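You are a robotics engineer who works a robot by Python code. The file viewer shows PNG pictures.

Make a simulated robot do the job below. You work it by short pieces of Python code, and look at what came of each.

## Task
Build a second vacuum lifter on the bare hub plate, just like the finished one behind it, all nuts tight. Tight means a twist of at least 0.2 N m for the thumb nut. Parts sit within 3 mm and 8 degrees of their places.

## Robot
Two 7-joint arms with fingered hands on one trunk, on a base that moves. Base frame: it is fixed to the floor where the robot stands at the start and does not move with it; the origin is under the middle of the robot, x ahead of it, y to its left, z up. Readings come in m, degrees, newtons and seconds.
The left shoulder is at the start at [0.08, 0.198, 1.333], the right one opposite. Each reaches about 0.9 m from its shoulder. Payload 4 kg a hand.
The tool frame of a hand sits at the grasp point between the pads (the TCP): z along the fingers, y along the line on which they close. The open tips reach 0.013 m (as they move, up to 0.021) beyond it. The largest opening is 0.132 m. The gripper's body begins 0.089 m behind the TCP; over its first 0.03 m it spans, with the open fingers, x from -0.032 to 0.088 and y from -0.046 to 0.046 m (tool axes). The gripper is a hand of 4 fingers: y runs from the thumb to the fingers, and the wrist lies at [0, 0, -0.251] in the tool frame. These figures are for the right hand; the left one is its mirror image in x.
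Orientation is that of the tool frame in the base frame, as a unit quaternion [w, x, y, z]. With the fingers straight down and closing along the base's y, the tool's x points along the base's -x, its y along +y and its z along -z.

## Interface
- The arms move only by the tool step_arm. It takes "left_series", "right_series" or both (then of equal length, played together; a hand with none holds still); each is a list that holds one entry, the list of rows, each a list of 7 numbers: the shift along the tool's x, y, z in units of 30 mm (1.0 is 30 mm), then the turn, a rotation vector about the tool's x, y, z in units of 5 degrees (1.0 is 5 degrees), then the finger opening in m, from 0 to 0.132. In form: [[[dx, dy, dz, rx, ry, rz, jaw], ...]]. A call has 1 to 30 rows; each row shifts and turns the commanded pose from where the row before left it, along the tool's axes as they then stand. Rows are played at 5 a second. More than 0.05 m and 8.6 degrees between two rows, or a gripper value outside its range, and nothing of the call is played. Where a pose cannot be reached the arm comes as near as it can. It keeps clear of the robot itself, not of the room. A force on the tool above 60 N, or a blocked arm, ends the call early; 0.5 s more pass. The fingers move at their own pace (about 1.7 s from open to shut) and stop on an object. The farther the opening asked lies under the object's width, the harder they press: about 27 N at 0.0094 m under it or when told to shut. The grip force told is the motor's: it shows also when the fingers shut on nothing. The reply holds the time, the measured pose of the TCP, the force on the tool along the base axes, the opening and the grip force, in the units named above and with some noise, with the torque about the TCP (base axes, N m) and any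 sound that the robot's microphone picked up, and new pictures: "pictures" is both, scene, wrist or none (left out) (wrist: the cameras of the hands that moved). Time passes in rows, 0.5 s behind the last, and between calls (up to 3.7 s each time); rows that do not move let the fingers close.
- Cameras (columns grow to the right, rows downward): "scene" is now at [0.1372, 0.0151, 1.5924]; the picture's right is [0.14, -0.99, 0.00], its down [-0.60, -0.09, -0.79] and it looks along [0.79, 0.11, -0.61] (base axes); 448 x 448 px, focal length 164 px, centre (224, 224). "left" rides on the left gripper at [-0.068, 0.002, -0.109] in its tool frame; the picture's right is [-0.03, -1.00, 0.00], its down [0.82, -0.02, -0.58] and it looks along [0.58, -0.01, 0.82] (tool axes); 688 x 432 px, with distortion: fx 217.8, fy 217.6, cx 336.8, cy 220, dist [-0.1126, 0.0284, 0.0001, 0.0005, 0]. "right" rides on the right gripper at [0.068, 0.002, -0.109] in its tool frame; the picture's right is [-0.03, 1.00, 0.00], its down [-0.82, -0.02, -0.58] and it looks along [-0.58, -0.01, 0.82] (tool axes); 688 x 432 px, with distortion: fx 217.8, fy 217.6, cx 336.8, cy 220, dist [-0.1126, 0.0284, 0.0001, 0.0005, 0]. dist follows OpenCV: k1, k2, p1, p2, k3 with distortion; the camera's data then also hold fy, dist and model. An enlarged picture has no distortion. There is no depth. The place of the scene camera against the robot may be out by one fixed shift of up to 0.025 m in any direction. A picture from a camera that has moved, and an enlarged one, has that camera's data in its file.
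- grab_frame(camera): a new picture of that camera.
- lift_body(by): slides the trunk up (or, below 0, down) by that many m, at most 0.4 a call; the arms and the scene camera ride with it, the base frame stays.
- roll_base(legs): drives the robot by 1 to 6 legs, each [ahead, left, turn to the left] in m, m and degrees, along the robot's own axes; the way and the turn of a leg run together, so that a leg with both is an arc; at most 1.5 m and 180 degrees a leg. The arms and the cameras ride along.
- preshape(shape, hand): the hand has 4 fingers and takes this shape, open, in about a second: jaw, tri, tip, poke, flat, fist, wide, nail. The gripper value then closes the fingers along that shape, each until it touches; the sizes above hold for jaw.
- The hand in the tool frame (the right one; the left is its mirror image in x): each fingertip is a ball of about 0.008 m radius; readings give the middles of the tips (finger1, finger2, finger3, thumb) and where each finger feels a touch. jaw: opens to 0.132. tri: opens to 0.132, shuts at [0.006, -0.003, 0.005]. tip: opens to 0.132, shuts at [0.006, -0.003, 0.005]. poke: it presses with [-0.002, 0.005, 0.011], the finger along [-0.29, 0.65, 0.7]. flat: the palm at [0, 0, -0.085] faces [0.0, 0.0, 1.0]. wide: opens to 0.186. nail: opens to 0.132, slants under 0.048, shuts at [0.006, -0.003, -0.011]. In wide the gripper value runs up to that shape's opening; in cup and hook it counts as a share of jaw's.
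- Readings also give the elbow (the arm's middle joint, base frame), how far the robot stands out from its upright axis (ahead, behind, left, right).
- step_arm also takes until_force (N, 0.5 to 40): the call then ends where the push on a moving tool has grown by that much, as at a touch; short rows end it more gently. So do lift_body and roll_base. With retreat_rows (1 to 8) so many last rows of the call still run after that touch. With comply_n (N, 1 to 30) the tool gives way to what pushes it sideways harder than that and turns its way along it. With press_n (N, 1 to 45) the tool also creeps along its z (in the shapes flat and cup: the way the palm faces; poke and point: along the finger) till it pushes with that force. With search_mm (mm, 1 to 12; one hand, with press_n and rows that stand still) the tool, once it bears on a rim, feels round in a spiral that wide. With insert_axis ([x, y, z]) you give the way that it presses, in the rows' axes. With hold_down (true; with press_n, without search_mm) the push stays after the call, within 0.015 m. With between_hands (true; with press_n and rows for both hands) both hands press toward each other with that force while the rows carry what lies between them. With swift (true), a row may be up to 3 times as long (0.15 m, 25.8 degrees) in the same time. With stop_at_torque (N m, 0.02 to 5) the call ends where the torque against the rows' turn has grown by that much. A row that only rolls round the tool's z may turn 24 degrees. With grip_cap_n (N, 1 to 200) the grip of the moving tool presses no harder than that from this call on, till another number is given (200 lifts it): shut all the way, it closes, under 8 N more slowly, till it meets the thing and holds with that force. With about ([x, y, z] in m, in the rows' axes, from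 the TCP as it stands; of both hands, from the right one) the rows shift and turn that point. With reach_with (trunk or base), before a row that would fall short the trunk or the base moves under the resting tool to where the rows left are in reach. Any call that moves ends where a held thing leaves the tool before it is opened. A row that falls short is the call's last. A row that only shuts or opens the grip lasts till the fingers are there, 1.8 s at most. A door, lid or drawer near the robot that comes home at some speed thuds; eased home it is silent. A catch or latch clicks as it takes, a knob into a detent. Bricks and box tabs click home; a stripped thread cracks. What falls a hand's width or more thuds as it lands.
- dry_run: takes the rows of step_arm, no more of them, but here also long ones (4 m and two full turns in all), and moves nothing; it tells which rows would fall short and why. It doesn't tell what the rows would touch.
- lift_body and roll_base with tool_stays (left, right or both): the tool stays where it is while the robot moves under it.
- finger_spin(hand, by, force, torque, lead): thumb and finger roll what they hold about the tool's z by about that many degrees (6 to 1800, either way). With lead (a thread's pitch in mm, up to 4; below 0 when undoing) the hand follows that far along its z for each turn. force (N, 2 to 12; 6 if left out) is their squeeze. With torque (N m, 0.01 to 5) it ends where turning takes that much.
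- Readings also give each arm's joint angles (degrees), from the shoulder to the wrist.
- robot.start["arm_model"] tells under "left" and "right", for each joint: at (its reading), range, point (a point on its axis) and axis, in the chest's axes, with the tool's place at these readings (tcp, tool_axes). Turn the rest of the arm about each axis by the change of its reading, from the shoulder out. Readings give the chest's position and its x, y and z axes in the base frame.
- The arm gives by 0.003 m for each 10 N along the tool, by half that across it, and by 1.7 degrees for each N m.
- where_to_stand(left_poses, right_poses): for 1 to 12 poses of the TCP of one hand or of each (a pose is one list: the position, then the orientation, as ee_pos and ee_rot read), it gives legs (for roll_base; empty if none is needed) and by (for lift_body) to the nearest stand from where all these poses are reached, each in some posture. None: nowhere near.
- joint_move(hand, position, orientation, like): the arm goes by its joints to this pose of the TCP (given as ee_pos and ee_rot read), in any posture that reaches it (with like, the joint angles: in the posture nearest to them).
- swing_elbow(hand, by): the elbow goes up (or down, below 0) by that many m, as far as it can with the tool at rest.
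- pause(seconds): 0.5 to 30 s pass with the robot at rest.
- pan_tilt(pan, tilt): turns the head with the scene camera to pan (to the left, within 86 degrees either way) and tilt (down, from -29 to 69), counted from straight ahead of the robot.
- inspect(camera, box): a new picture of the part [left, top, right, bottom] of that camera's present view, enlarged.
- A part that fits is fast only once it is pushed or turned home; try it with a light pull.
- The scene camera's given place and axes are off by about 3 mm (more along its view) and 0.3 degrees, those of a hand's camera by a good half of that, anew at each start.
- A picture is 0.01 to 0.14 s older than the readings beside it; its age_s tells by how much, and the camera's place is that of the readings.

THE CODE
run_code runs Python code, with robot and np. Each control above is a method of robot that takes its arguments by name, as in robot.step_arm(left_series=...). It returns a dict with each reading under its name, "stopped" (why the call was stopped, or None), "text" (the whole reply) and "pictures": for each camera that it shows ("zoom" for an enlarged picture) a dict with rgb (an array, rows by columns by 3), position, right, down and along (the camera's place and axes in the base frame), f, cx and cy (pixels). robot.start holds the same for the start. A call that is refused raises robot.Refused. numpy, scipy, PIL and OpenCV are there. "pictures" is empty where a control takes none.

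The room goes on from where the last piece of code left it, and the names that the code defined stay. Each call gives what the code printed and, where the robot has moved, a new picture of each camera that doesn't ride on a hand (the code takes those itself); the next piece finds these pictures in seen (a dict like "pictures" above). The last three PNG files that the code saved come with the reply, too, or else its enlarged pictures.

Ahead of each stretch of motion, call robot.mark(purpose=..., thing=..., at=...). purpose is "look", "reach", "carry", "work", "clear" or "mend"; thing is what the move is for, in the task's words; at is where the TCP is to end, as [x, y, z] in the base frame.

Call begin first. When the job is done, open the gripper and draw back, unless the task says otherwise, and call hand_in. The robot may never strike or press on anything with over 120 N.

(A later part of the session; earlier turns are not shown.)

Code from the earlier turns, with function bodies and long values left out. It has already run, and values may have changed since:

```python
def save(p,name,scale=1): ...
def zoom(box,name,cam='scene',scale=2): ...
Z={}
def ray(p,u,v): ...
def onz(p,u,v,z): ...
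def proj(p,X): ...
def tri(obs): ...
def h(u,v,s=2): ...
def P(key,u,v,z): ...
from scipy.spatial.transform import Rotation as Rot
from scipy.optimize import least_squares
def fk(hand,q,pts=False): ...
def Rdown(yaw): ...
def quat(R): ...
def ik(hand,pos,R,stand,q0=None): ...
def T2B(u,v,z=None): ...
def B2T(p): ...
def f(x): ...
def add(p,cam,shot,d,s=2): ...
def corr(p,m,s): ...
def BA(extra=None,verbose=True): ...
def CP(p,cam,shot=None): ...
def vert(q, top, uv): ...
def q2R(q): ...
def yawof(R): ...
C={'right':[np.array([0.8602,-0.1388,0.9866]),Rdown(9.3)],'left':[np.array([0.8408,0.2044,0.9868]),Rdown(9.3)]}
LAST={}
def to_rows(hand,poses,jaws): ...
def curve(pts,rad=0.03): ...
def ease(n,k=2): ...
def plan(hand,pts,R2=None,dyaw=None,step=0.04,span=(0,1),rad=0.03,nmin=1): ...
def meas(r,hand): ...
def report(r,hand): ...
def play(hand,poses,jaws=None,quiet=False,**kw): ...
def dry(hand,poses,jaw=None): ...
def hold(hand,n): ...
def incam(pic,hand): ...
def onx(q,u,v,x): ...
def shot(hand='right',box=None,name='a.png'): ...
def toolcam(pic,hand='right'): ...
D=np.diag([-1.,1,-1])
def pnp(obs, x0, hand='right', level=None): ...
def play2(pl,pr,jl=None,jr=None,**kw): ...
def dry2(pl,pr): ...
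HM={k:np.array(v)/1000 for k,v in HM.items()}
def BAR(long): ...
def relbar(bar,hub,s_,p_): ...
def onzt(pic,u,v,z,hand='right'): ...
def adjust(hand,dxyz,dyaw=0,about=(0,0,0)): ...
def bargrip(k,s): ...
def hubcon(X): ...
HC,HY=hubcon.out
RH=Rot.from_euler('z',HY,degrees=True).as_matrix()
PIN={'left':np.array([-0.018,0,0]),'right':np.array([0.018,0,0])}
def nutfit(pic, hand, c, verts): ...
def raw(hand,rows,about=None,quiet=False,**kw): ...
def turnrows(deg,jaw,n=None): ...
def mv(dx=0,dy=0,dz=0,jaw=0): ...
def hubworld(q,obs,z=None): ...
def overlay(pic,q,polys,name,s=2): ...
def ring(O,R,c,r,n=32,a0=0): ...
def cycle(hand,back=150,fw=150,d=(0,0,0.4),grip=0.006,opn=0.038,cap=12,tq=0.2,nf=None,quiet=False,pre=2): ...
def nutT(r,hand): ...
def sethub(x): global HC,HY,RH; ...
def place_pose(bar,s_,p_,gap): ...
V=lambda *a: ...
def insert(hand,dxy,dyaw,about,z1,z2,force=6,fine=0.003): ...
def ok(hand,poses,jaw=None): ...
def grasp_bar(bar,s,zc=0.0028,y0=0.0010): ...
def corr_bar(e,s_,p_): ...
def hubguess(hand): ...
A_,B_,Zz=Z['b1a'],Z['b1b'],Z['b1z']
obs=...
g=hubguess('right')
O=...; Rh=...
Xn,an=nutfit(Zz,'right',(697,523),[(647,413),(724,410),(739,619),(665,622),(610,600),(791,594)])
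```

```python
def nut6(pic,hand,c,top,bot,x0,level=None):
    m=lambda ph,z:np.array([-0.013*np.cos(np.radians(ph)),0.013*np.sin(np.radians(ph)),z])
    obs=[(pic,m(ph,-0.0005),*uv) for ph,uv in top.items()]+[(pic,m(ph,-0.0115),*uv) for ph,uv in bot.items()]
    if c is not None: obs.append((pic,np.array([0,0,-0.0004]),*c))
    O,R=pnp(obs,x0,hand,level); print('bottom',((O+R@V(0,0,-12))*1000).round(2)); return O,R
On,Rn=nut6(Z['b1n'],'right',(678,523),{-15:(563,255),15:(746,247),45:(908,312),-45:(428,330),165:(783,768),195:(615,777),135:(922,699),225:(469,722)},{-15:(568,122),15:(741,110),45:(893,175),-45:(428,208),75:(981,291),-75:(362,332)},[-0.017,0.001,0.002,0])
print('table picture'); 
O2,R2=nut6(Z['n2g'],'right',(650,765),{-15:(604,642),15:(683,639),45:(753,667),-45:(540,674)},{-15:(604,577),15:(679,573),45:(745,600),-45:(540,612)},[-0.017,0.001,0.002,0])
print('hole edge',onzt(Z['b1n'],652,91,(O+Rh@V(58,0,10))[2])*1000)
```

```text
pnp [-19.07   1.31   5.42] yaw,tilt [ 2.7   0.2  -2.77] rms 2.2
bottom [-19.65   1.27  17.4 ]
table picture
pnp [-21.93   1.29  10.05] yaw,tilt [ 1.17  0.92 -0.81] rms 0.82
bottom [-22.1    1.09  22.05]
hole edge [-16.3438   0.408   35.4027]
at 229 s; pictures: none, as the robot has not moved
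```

```python
top={-15:(563,255),15:(746,247),45:(908,312),-45:(428,330),165:(783,768),195:(615,777),135:(922,699),225:(469,722)}
bot={-15:(568,122),15:(741,110),45:(893,175),-45:(428,208),75:(981,291),-75:(362,332)}
q=toolcam(Z['b1n'],'right')
def mm(ph,z,r=0.013): return np.array([-r*np.cos(np.radians(ph)),r*np.sin(np.radians(ph)),z])
def f(x,lv):
    R=Rot.from_rotvec([x[4],x[5],0]).as_matrix()@D@Rot.from_euler('z',x[3]).as_matrix()
    e=[proj(q,x[:3]+R@mm(ph,-0.0005))[0]-h(*uv) for ph,uv in top.items()]+[proj(q,x[:3]+R@mm(ph,-x[6]))[0]-h(*uv) for ph,uv in bot.items()]
    return np.r_[np.concatenate(e),x[4:6]/lv]
for lv in (10,0.0005):
    s=least_squares(f,[-0.018,0.001,0.004,0,0,0,0.0115],x_scale=[.001]*3+[.01]*3+[.001],args=(lv,))
    print((s.x[:3]*1000).round(2),np.degrees(s.x[3:6]).round(2),s.x[6],(2*s.fun).round(0).reshape(-1,2).tolist())
    R=Rot.from_rotvec([s.x[4],s.x[5],0]).as_matrix()@D@Rot.from_euler('z',s.x[3]).as_matrix()
    print(proj(q,s.x[:3])*2+0.5)
overlay(Z['b1n'],q,[(ring(s.x[:3],R,V(0,0,-0.5),0.013,12,15),(0,255,255)),(ring(s.x[:3],R,[0,0,-s.x[6]],0.013,12,15),(0,255,255)),(ring(s.x[:3],R,V(0,0,0),0.0033),(0,255,255)),(ring(O,Rh,V(58,0,10),0.0034),(255,0,0))],'a.png')
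print(Z['b1n']['f'],Z['b1n']['cx'],Z['b1n']['cy'],Z['b1n']['rgb'].shape)
```

```text
[-17.98   1.32   4.04] [ 2.71  0.14 -1.09] 0.010503862623788458 [[3.0, -1.0], [2.0, -4.0], [0.0, -2.0], [-9.0, 10.0], [-2.0, 0.0], [2.0, 1.0], [-0.0, -4.0], [-2.0, -0.0], [2.0, -1.0], [-0.0, 1.0], [-1.0, 0.0], [3.0, -4.0], [-1.0, 4.0], [2.0, 0.0], [0.0, -0.0]]
[[679.2356 531.2592]]
[-17.59   1.31   3.49] [ 2.75  0.   -0.01] 0.01026572522122789 [[2.0, 1.0], [2.0, -2.0], [2.0, -0.0], [-11.0, 11.0], [-1.0, -2.0], [2.0, -2.0], [1.0, -5.0], [-3.0, -2.0], [1.0, -0.0], [1.0, 1.0], [1.0, 0.0], [2.0, -4.0], [1.0, 3.0], [0.0, -0.0], [0.0, -1.0]]
[[679.0451 531.7536]]
1805.8 316.9 216.5 (433, 688, 3)
at 229 s; pictures: a.png
```

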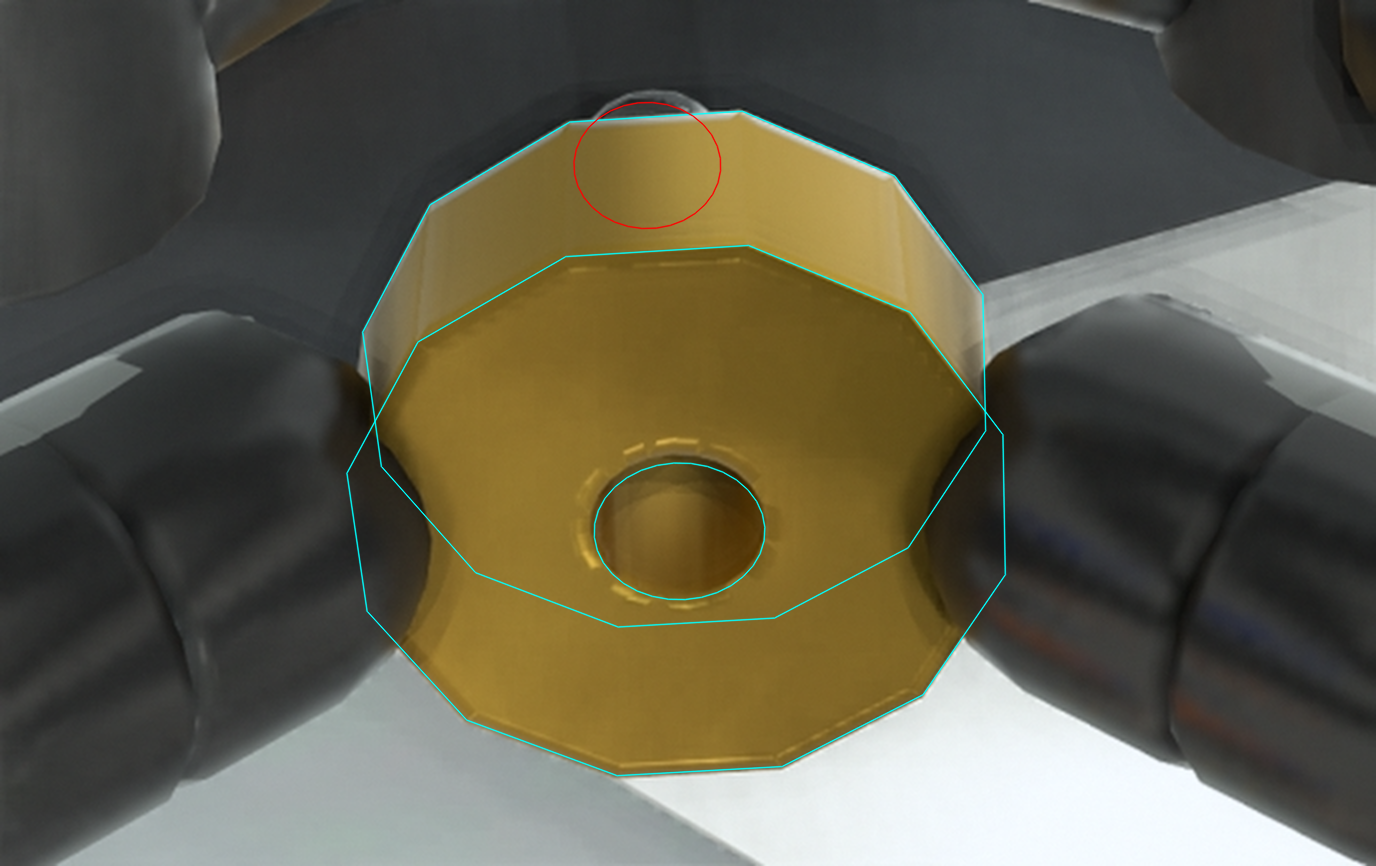

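```python
p,R=meas(LAST['r'],'right')
r=insert('right',R@V(-2.4,-1.2,0),0,PIN['right'],0.005,0.016,force=3.5,fine=0.0025)
Z['b2n']=shot('right',[308,194,372,246],'a.png')
Z['b2a']=shot('right',[310,30,530,200],'b.png')
```

```text
t=233.6 right pos [0.8384 0.0053 0.9056] d(mm) [-0.5 -2.9 -0. ] yaw 106.26 drot [ 0.25 -0.05  0.26] F [0.5, 1.5, -0.4] T [0.02, 0.0, -0.04] open 0.0154 grip 10.6 stopped stopped in row 8 (right hand): the force on the tool changed by as much as was asked; the commanded pose now lies on the row's line, as far along as the tool got
    right_fingertips: [[0.0179, 0.0047, 0.0003], [-0.018, 0.0174, 0.0048], [-0.0183, -0.017, 0.0054], [0.0189, -0.0081, 0.002]]
    right_touch: [-, [-0.0183, 0.0114, 0.0051], [-0.0194, -0.0119, 0.0045], -]
    right_joint angles: [-36.7, -21.1, 52.1, 73.8, 131.9, 132.0, -18.5]
    right joints allow a turn about the tool's z of: [200.0, -160.0]
    chest position: [0.4774, -0.0718, 1.3971]
    stopped in row 8 (right hand): the force on the tool changed by as much as was asked; the commanded pose now lies on the row's line, as far along as the tool got
at 235 s; pictures: scene, a.png, b.png
```

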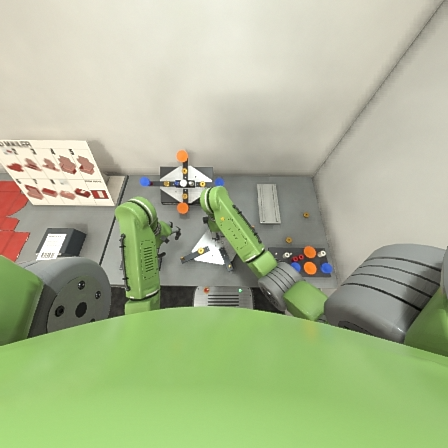

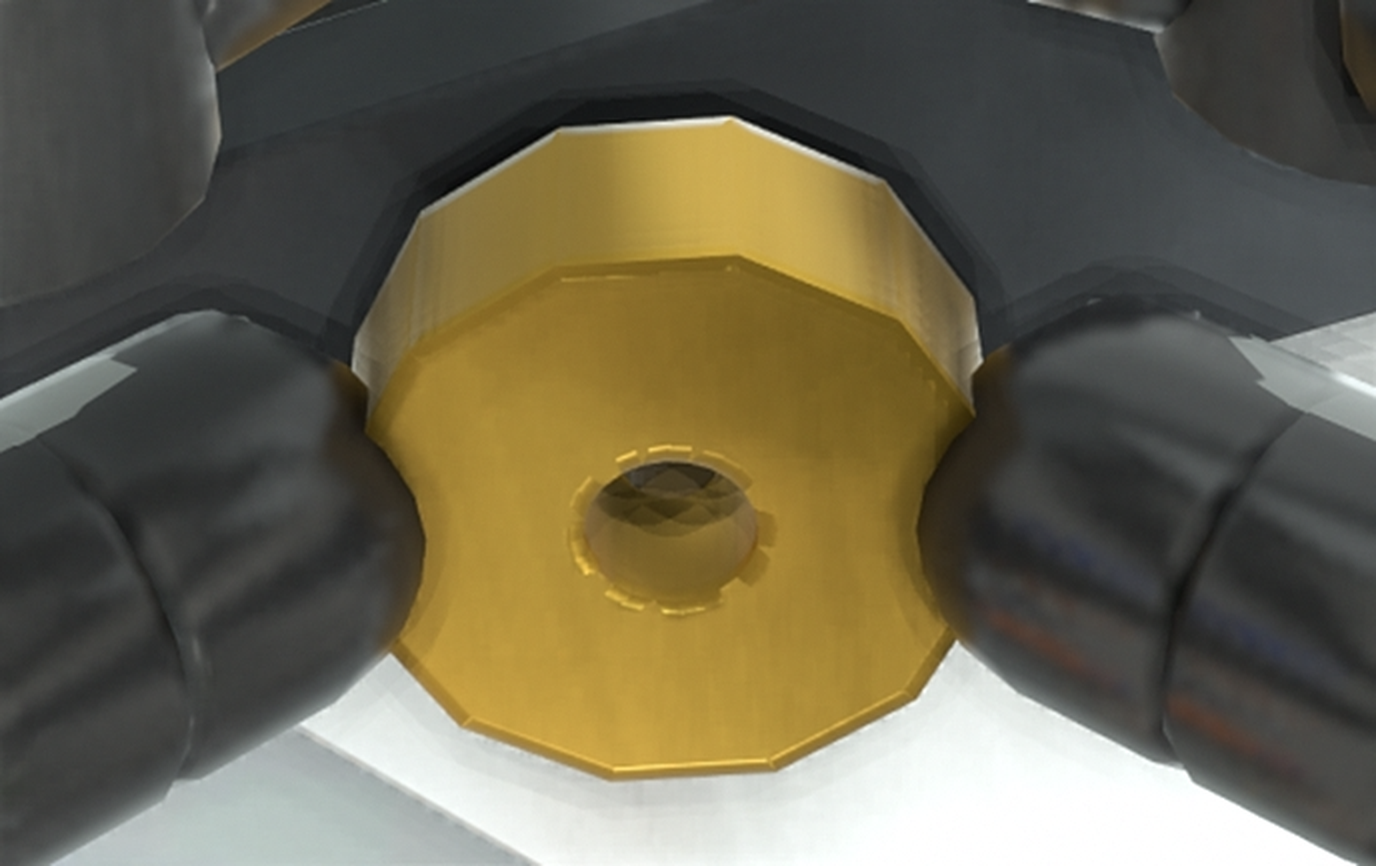

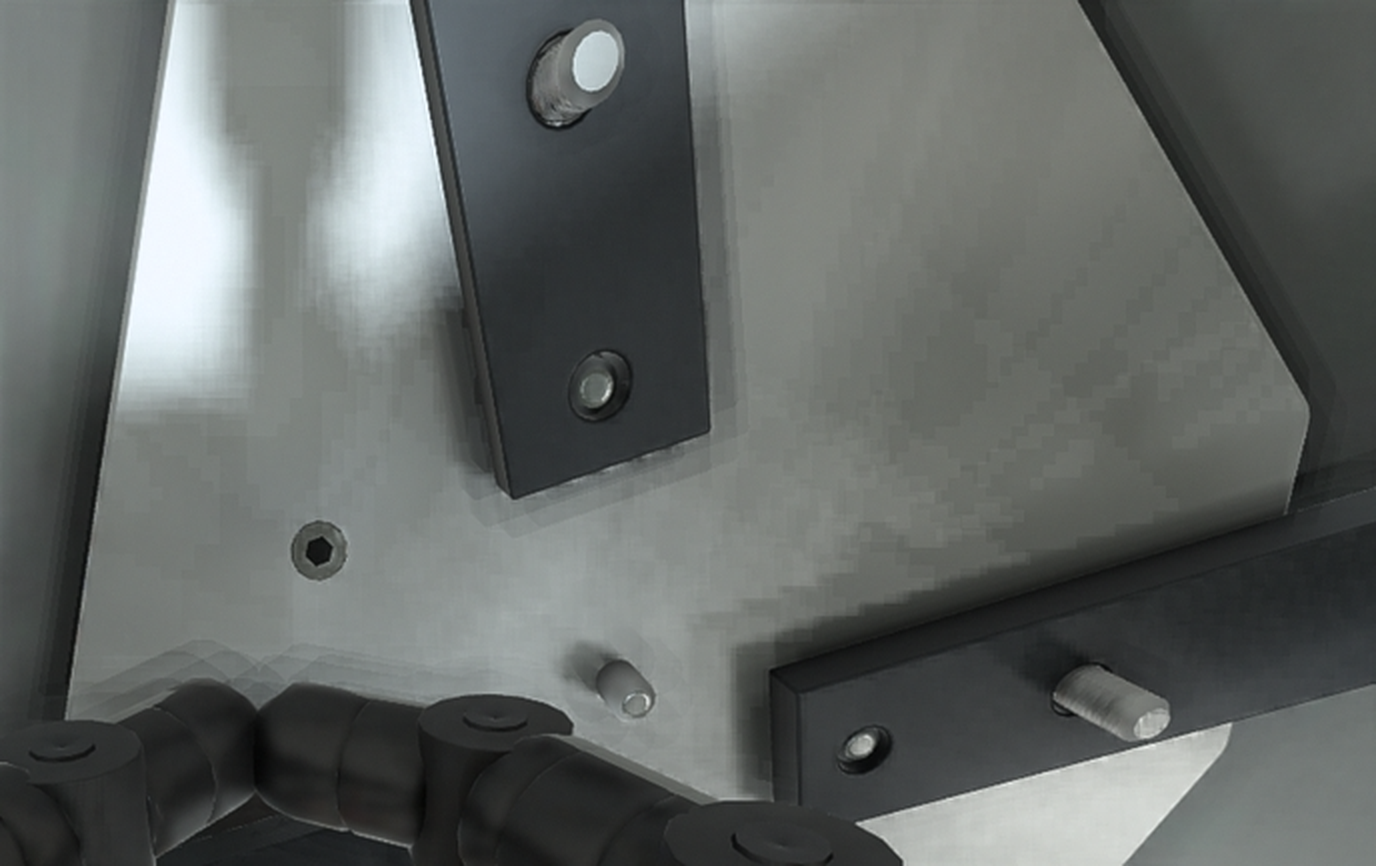

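```python
A_=Z['b2a']
O,Rh=pnp([(A_,HM['sR'],595,60),(A_,HM['pR'],594,386),(A_,HM['scrB'],319,550),(A_,HM['cR'],636,703),(A_,HM['pF'],860,746),(A_,HM['sF'],1152,723)],hubguess('right'),'right',0.005)
print('stud at bar top',((O+Rh@V(58,0,10))*1000).round(2))
pe,Re=adjust('right',[0,0,0],-146,PIN['right'])
print(ok('right',[adjust('right',[0,0,0],-146*t/20,PIN['right']) for t in range(1,21)]))
robot.mark(purpose='work',thing='thumb nut',at=[float(x) for x in pe])
rows=turnrows(146,0.006,9)
for rw in rows: rw[2]=0.1/30 if rw[5]>3.5 else 0
print(np.round(rows,3)[:,[2,5]].tolist())
r=raw('right',rows,about=PIN['right'],stop_at_torque=0.2,swift=True)
Z['b3']=shot('right',None,'b.png')
Z['b3n']=shot('right',[288,180,392,260],'a.png')
```

```text
pnp [-0.61 56.27 31.08] yaw,tilt [-72.81  -0.1    0.01] rms 0.32
stud at bar top [-17.75   0.84  21.19]
True
[[0.0, 1.825], [0.003, 3.65], [0.003, 3.65], [0.003, 3.65], [0.003, 3.65], [0.003, 3.65], [0.003, 3.65], [0.003, 3.65], [0.0, 1.825]]
t=238.9 right pos [0.8191 0.0343 0.9054] d(mm) [-1.  -2.8  0.5] yaw -39.77 drot [0.19 0.18 0.23] F [0.3, 0.3, -0.1] T [0.01, 0.03, 0.05] open 0.0154 grip 10.6 stopped None
    right_fingertips: [[0.0179, 0.0047, 0.0003], [-0.017, 0.0179, 0.0044], [-0.0183, -0.017, 0.0054], [0.0189, -0.0081, 0.002]]
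    right_touch: [-, [-0.0181, 0.0129, 0.0044], [-0.0193, -0.0124, 0.0053], -]
    right_joint angles: [-42.0, -7.0, 27.6, 89.7, 124.3, 142.7, 125.1]
    right joints allow a turn about the tool's z of: [50.0, -310.0]
    chest position: [0.4782, -0.0722, 1.3981]
at 240 s; pictures: scene, b.png, a.png
```

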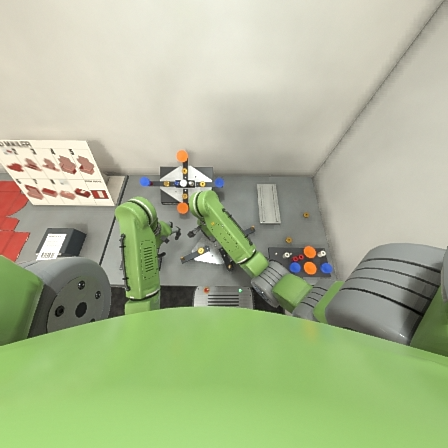

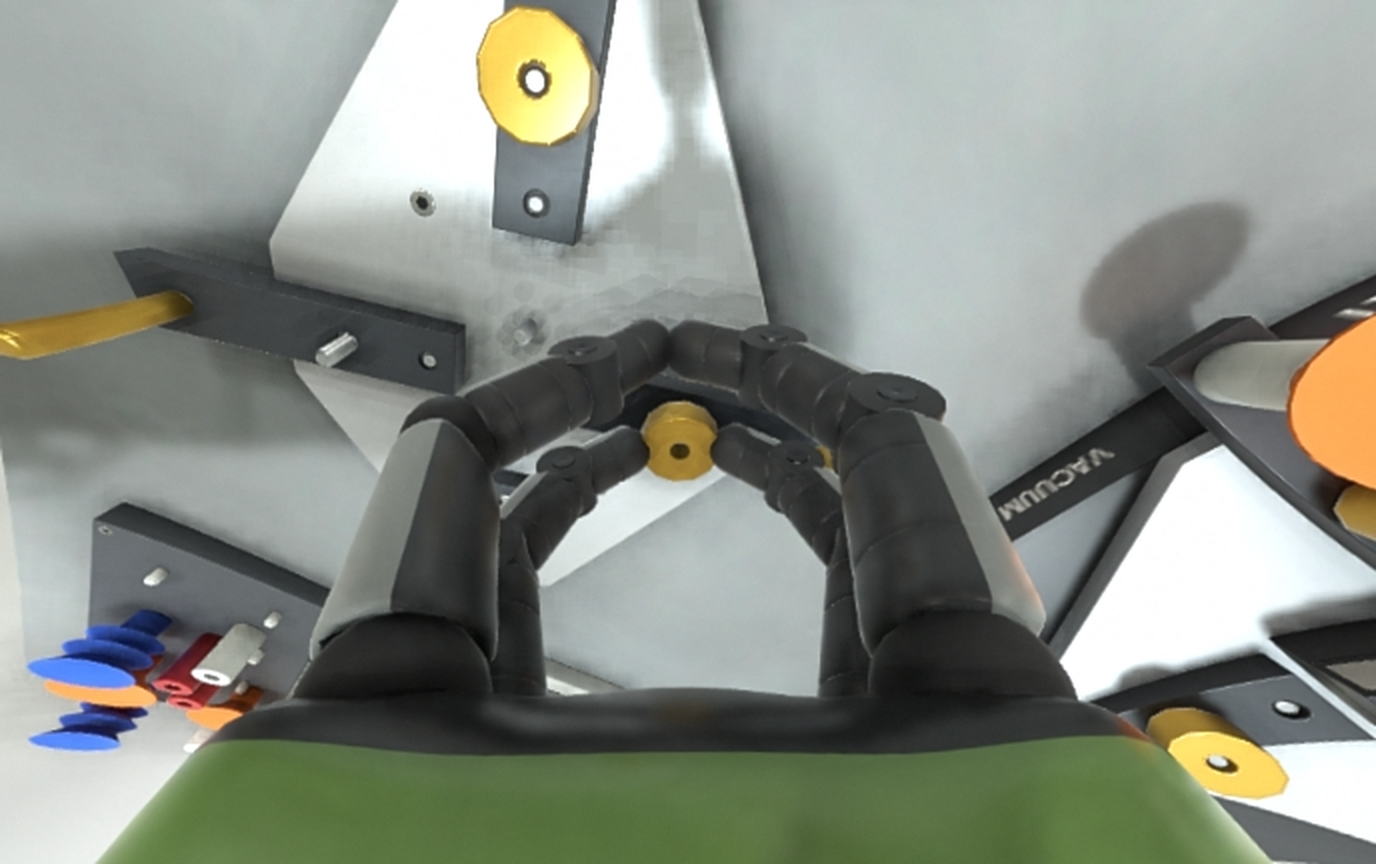

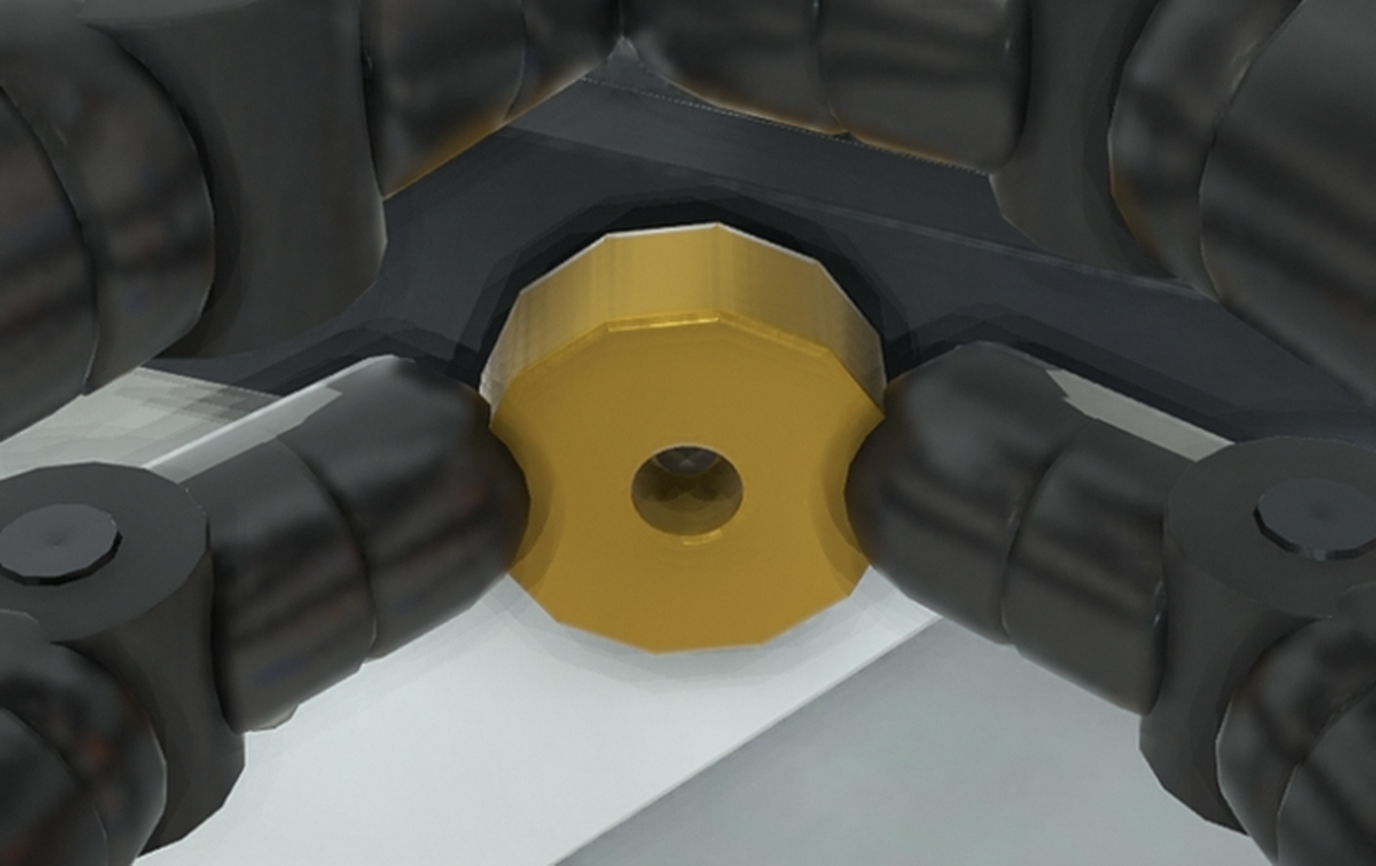

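```python
r=cycle('right',148,150,d=(0,0,0.3),tq=0.18)
for i in range(3):
    if r['stopped']: break
    r=cycle('right',150,150,d=(0,0,0.6),tq=0.18)
report(r,'right')
Z['b4']=shot('right',[150,15,370,200],'b.png')
Z['b4n']=shot('right',[288,180,392,260],'a.png')
```

```text
251.9 z 0.9038 yaw -41.7 Ftool [0.6 2.1 5. ] Tz 0.09 grip 12.2 0.0179 None []
262.4 z 0.9053 yaw -41.9 Ftool [-0.   3.1  2.4] Tz 0.06 grip 12.5 0.0127 None []
272.4 z 0.9057 yaw -41.8 Ftool [2.8 0.  3.7] Tz 0.04 grip 12.0 0.0128 None []
278.7 z 0.9026 yaw -41.9 Ftool [1.8 0.4 0.3] Tz 0.08 grip 11.8 0.0113 None []
t=278.7 right pos [0.8191 0.0354 0.9026] d(mm) [-1.4 -2.1 -0.2] yaw -41.94 drot [0.34 0.24 0.06] F [-1.1, 1.5, -0.3] T [0.01, 0.04, 0.08] open 0.0113 grip 11.8 stopped None
    right_fingertips: [[0.0172, 0.0054, 0.0017], [-0.0175, 0.0168, 0.0049], [-0.0179, -0.0174, 0.0054], [0.0186, -0.0061, 0.0019]]
    right_touch: [-, [-0.0183, 0.0117, 0.0058], [-0.0177, -0.0123, 0.006], -]
    right_joint angles: [-41.9, -2.8, 18.3, 94.0, 125.8, 140.9, 128.7]
    right joints allow a turn about the tool's z of: [40.0, -310.0]
    chest position: [0.4778, -0.0735, 1.4066]
at 279 s; pictures: scene, b.png, a.png
```

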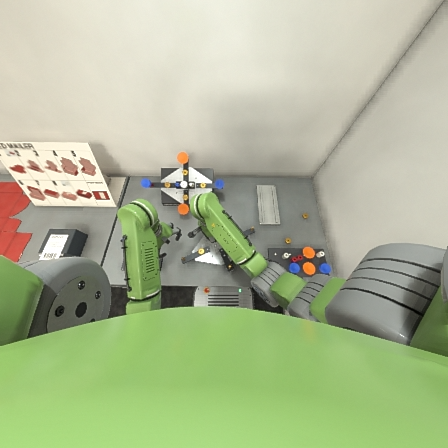

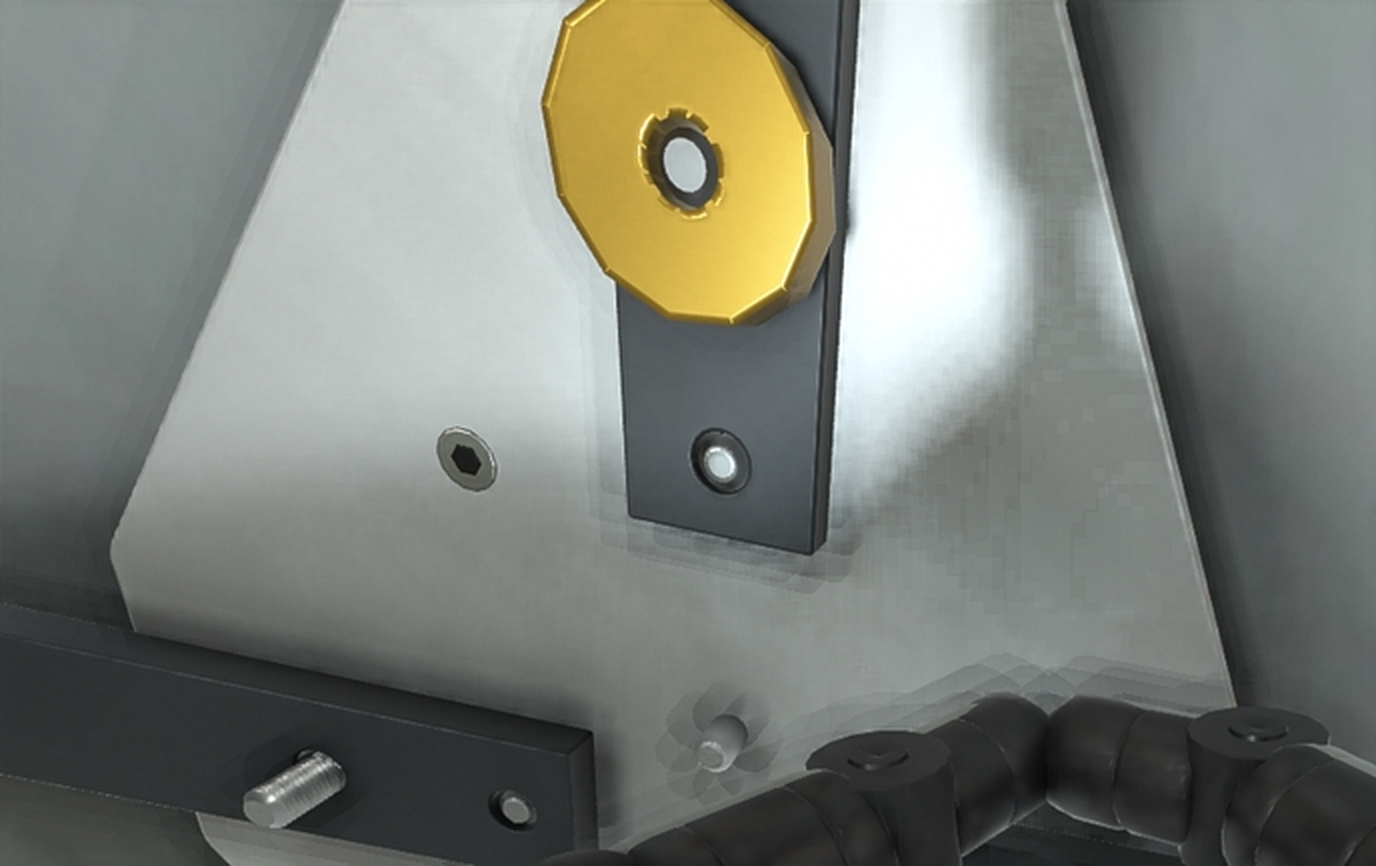

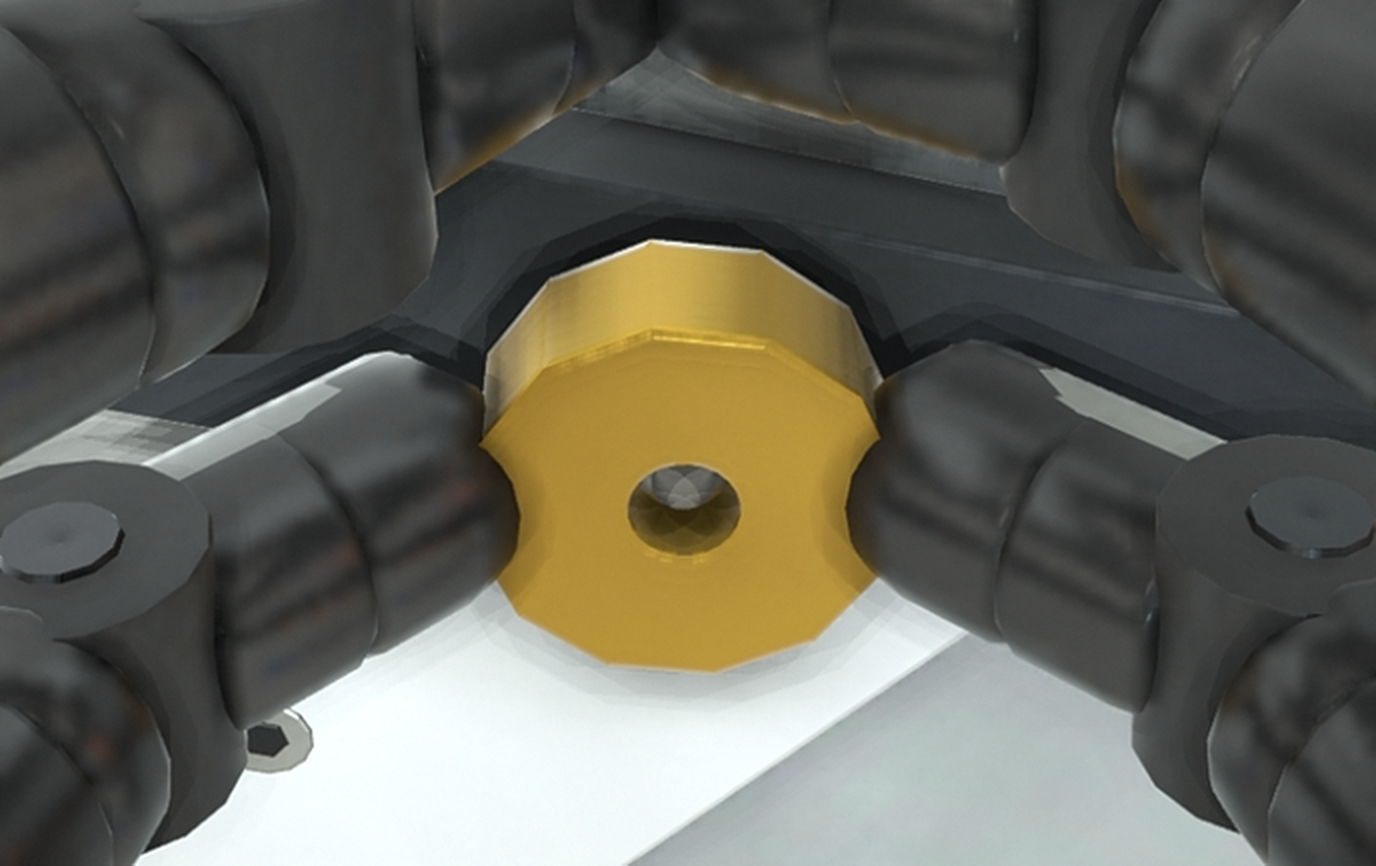

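```python
A_=Z['b4']
def hubchk(obs,hand,nut,lv=0.005):
    O,Rh=pnp(obs,hubguess(hand),hand,lv); p,R=meas(LAST['r'],hand); W=R@Rh
    print('stud at bar top',((O+Rh@V(*nut,10))*1000).round(2),'hub world',(p+R@O).round(4),round(np.degrees(np.arctan2(W[1,0],W[0,0])),2)); return O,Rh
O,Rh=hubchk([(A_,HM['sL'],685,165),(A_,HM['pL'],718,463),(A_,HM['scrF'],466,459),(A_,HM['cL'],710,755),(A_,HM['pF'],515,809),(A_,HM['sF'],258,812)],'right',(58,0))
A_=Z['b3']
hubchk([(A_,HM['sL'],535,80),(A_,HM['pL'],536,204),(A_,HM['scrF'],422,202),(A_,HM['cL'],522,337),(A_,HM['pF'],429,359),(A_,HM['sF'],322,358)],'right',(58,0))
Xn,an=nutfit(Z['b4n'],'right',(684,509),[(652,330),(765,337),(549,365),(715,672),(609,663),(817,638),(519,614)])
Xn,an=nutfit(Z['b3n'],'right',(687,490),[(608,322),(718,313),(826,349),(657,653),(764,644),(560,622),(851,596)])
```

```text
pnp [ -3.22 -54.95  28.1 ] yaw,tilt [75.06 -0.03 -0.16] rms 0.55
stud at bar top [-18.14   1.09  18.03] hub world [ 0.7846 -0.0075  0.8744] 33.12
pnp [ -0.36 -53.87  31.26] yaw,tilt [72.55 -0.03 -0.  ] rms 0.36
stud at bar top [-17.74   1.46  21.23] hub world [ 0.7832 -0.0047  0.8713] 30.61
nut top [-17.52   1.4    2.23] corner angle from tool x -7.6
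nut top [-17.4    1.6    3.95] corner angle from tool x 9.6
at 279 s; pictures: none, as the robot has not moved
```

```python
def cycle(hand,back=150,fw=150,d=(0,0,0.4),grip=0.006,opn=0.038,cap=12,tq=0.2,nf=None,quiet=False,pre=3,post=4):
    rows=mv(jaw=opn)*pre; tb=turnrows(-back,opn); tb[0][:2]=[d[0]/30,d[1]/30]; tb[0 if d[2]<0 else len(tb)//2][2]=d[2]/30; rows+=tb+mv(jaw=grip)*post
    tf=turnrows(fw,grip,nf or int(np.ceil(fw/20))+1)
    r=raw(hand,rows+tf,about=PIN[hand],grip_cap_n=cap,stop_at_torque=tq,swift=True,quiet=True)
    p,R=meas(r,hand)
    if r['stopped']: C[hand]=[p,Rdown(yawof(R))]
    if not quiet: print(r['t'],'z',p[2],'yaw',round(yawof(R),1),'Ftool',(R.T@r[hand+'_ft_force']).round(1),'T',nutT(r,hand),'grip',r[hand+'_grasp_force'],r[hand+'_opening'],r['stopped'],[l for l in r['text'].split('\n') if 'sound' in l or 'heard' in l])
    return r
for i in range(3):
    r=cycle('right',150,150,d=(0,0,0.3),tq=0.18)
    if r['stopped']: break
Z['b5']=shot('right',[150,15,370,200],'b.png')
Z['b5n']=shot('right',[288,180,392,260],'a.png')
```

```text
289.5 z 0.9031 yaw -41.8 Ftool [ 2.1 -1.6  1.6] T 0.029 grip 12.2 0.0112 None []
300.2 z 0.903 yaw -41.9 Ftool [1.7 0.4 1.2] T 0.032 grip 12.5 0.0121 None []
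310.9 z 0.9032 yaw -42.1 Ftool [0.2 1.3 1.2] T 0.037 grip 11.7 0.013 None []
at 312 s; pictures: scene, b.png, a.png
```

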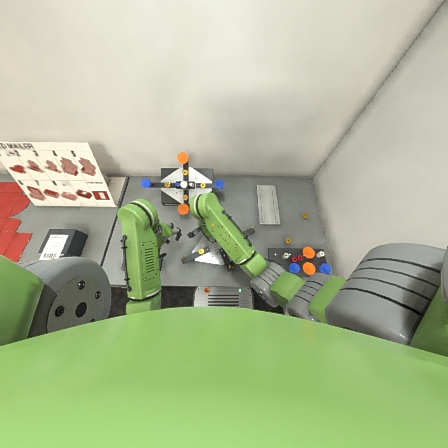

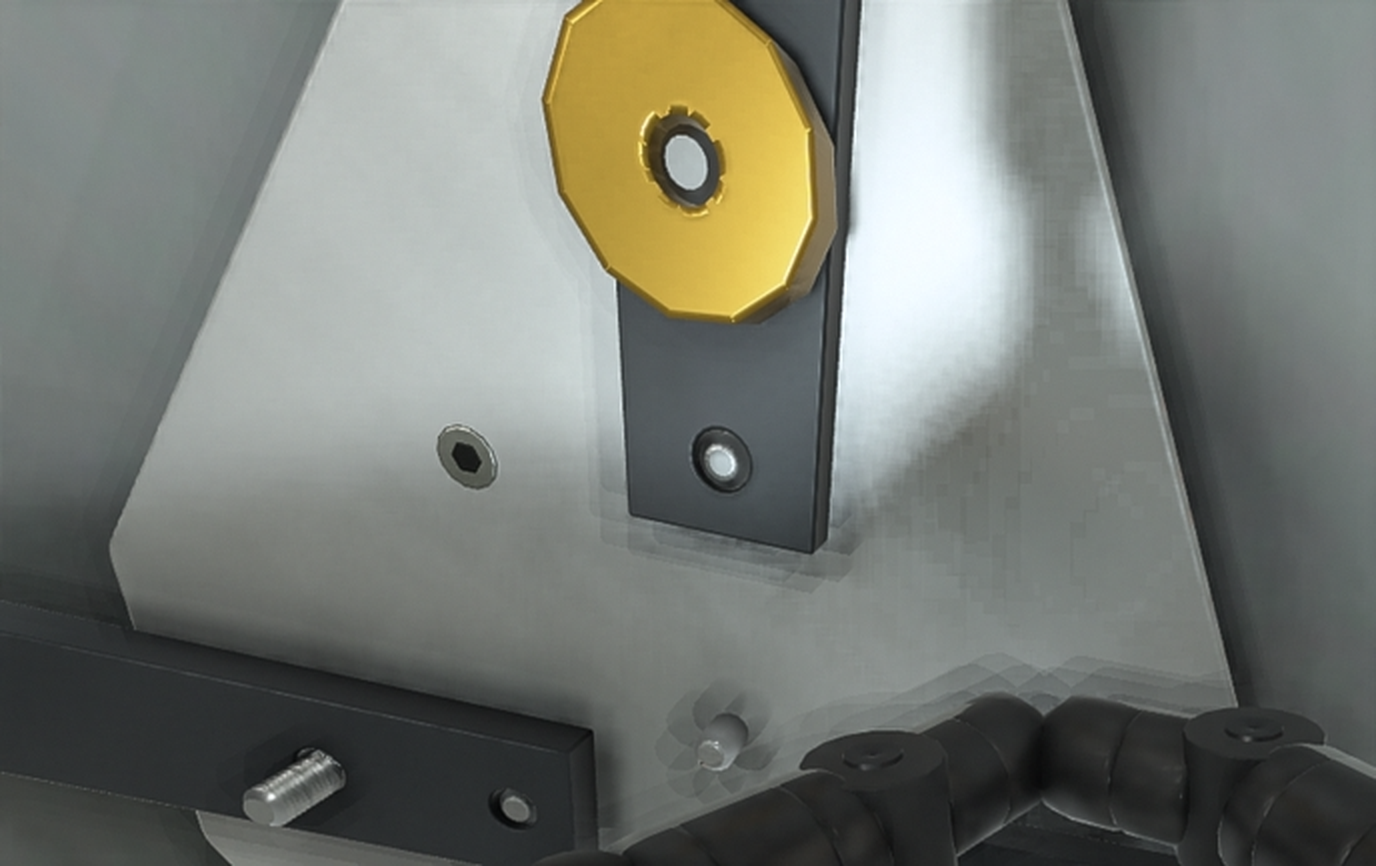

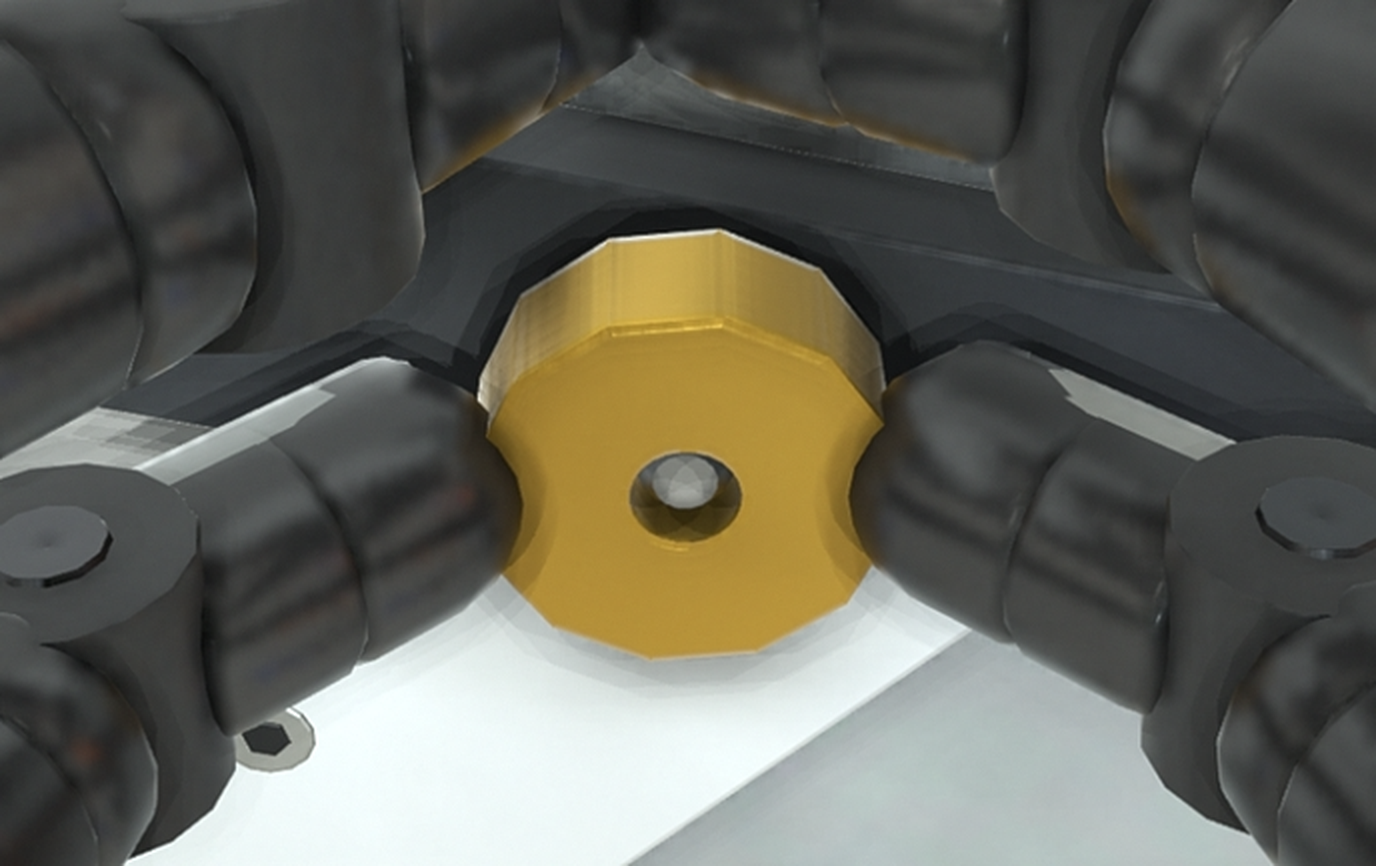

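```python
for i in range(4):
    r=cycle('right',150,150,d=(0,0,0.4),tq=0.18,pre=2,post=2)
    if r['stopped']: break
Z['b6']=shot('right',[150,15,370,200],'b.png')
Z['b6n']=shot('right',[288,180,392,260],'a.png')
```

```text
323.6 z 0.9024 yaw -41.8 Ftool [3.4 0.2 1.8] T 0.017 grip 12.3 0.0135 None []
333.7 z 0.9019 yaw -41.8 Ftool [2.2 0.8 3. ] T 0.065 grip 11.6 0.0123 None []
344.4 z 0.9025 yaw -41.9 Ftool [-3.9  0.5  0.8] T 0.121 grip 11.9 0.0115 None []
355.3 z 0.9023 yaw -41.8 Ftool [8.9 0.1 1.3] T 0.069 grip 11.8 0.0116 None []
at 356 s; pictures: scene, b.png, a.png
```

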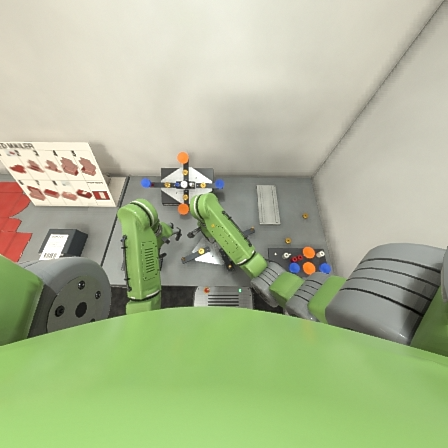

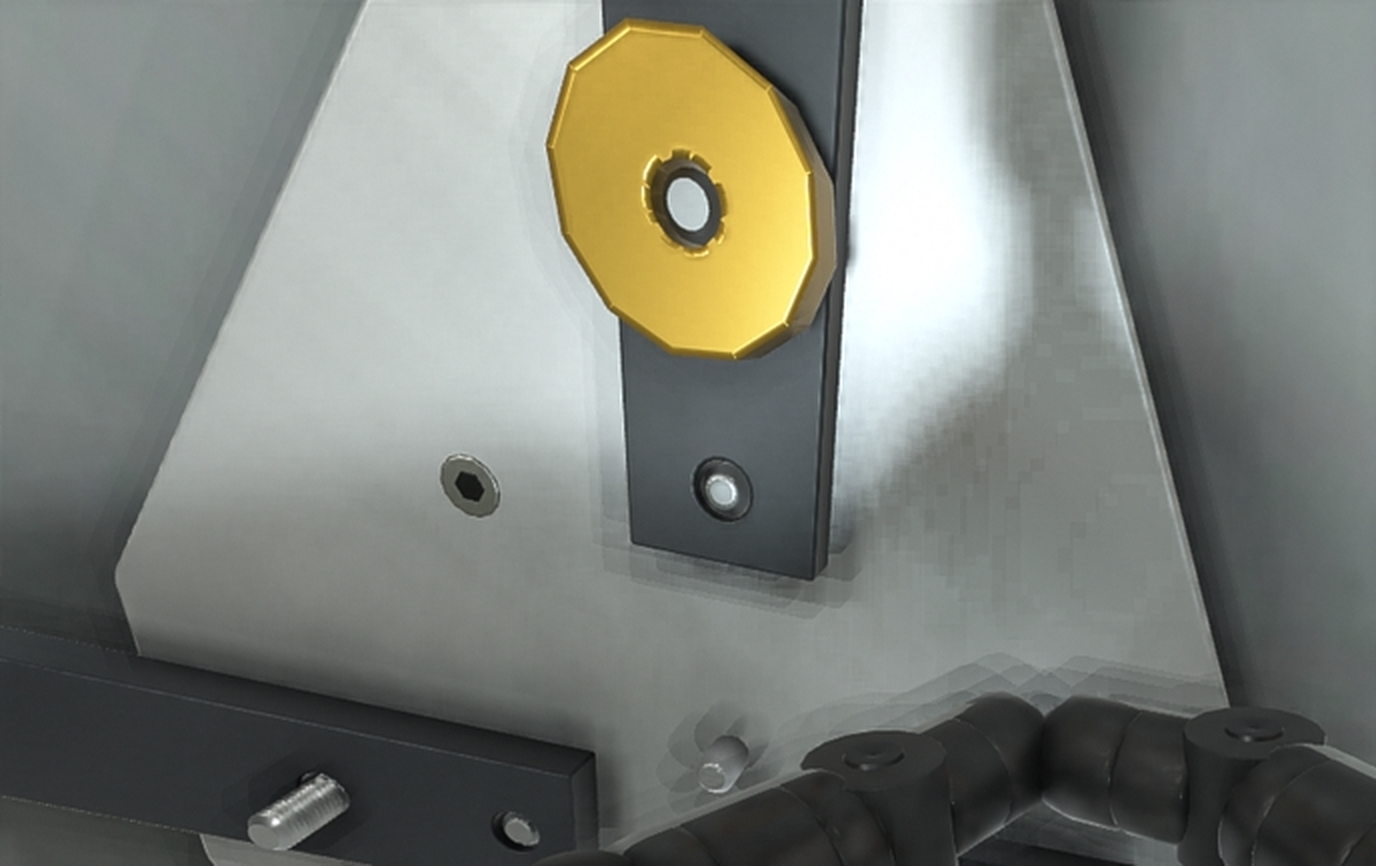

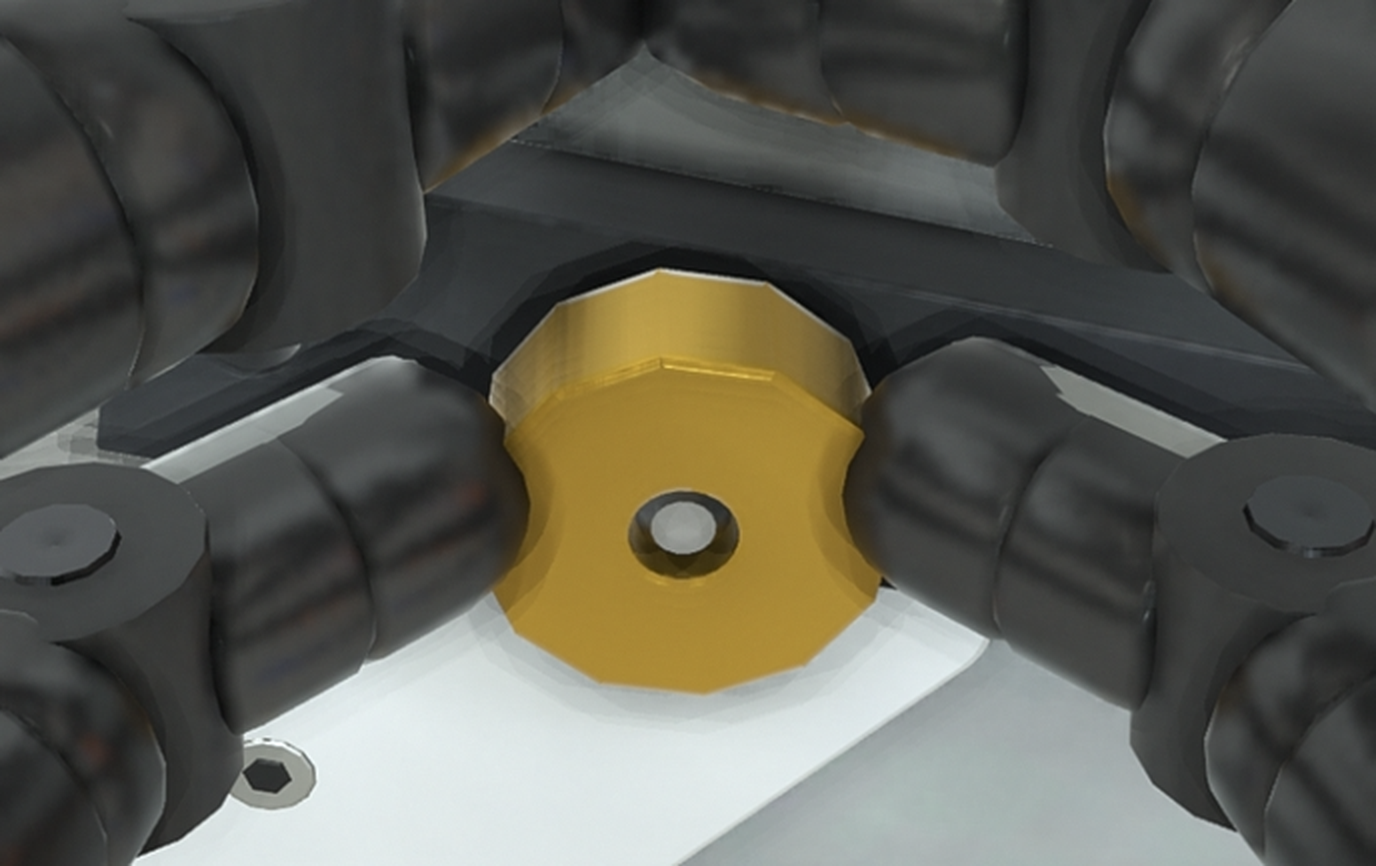

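```python
report(LAST['r'],'right')
A_=Z['b6']
O,Rh=hubchk([(A_,HM['sL'],688,204),(A_,HM['pL'],720,490),(A_,HM['scrF'],470,485),(A_,HM['cL'],712,776),(A_,HM['pF'],517,830),(A_,HM['sF'],263,835)],'right',(58,0))
Xn,an=nutfit(Z['b6n'],'right',(684,533),[(661,358),(775,372),(556,388),(705,694),(600,681),(808,664),(516,630)])
print(C['right'][0]+C['right'][1]@PIN['right'], HC+RH@V(58,0,0))
```

```text
t=355.3 right pos [0.8177 0.0374 0.9023] d(mm) [-2.8 -0.1  2. ] yaw -41.84 drot [0.49 0.3  0.16] F [-6.6, 6.0, -1.2] T [0.04, 0.06, 0.07] open 0.0116 grip 11.8 stopped None
    right_fingertips: [[0.0177, 0.0049, 0.0013], [-0.0177, 0.0181, 0.0058], [-0.0179, -0.0174, 0.0054], [0.0188, -0.0073, 0.0021]]
    right_touch: [-, [-0.0179, 0.0128, 0.0063], [-0.0195, -0.0121, 0.0054], -]
    right_joint angles: [-42.2, -0.9, 14.2, 96.6, 125.6, 141.3, 128.6]
    right joints allow a turn about the tool's z of: [40.0, -310.0]
    chest position: [0.477, -0.0714, 1.407]
pnp [ -6.22 -55.05  26.97] yaw,tilt [75.09  0.01 -0.19] rms 0.64
stud at bar top [-21.11   1.    16.94] hub world [ 0.7855 -0.0075  0.8751] 33.25
nut top [-20.06   1.36   3.19] corner angle from tool x -5.0
[0.8339 0.0255 0.9003] [0.8334 0.0228 0.8755]
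at 356 s; pictures: none, as the robot has not moved
```

```python
r=cycle('right',150,150,d=(-1.0,0,0.5),tq=0.15)
if not r['stopped'] and np.linalg.norm(r['right_ft_force'][:2])<5:
    r=cycle('right',150,150,d=(0,0,0.4),tq=0.15)
Z['b7']=shot('right',[150,15,370,200],'b.png')
Z['b7n']=shot('right',[288,180,392,260],'a.png')
```

```text
369.4 z 0.9002 yaw 31.8 Ftool [ 0.8  0.5 -1.2] T 0.141 grip 12.2 0.013 stopped in row 21 (right hand): the torque grew by the amount asked; the commanded pose is now the measured one []
at 370 s; pictures: scene, b.png, a.png
```

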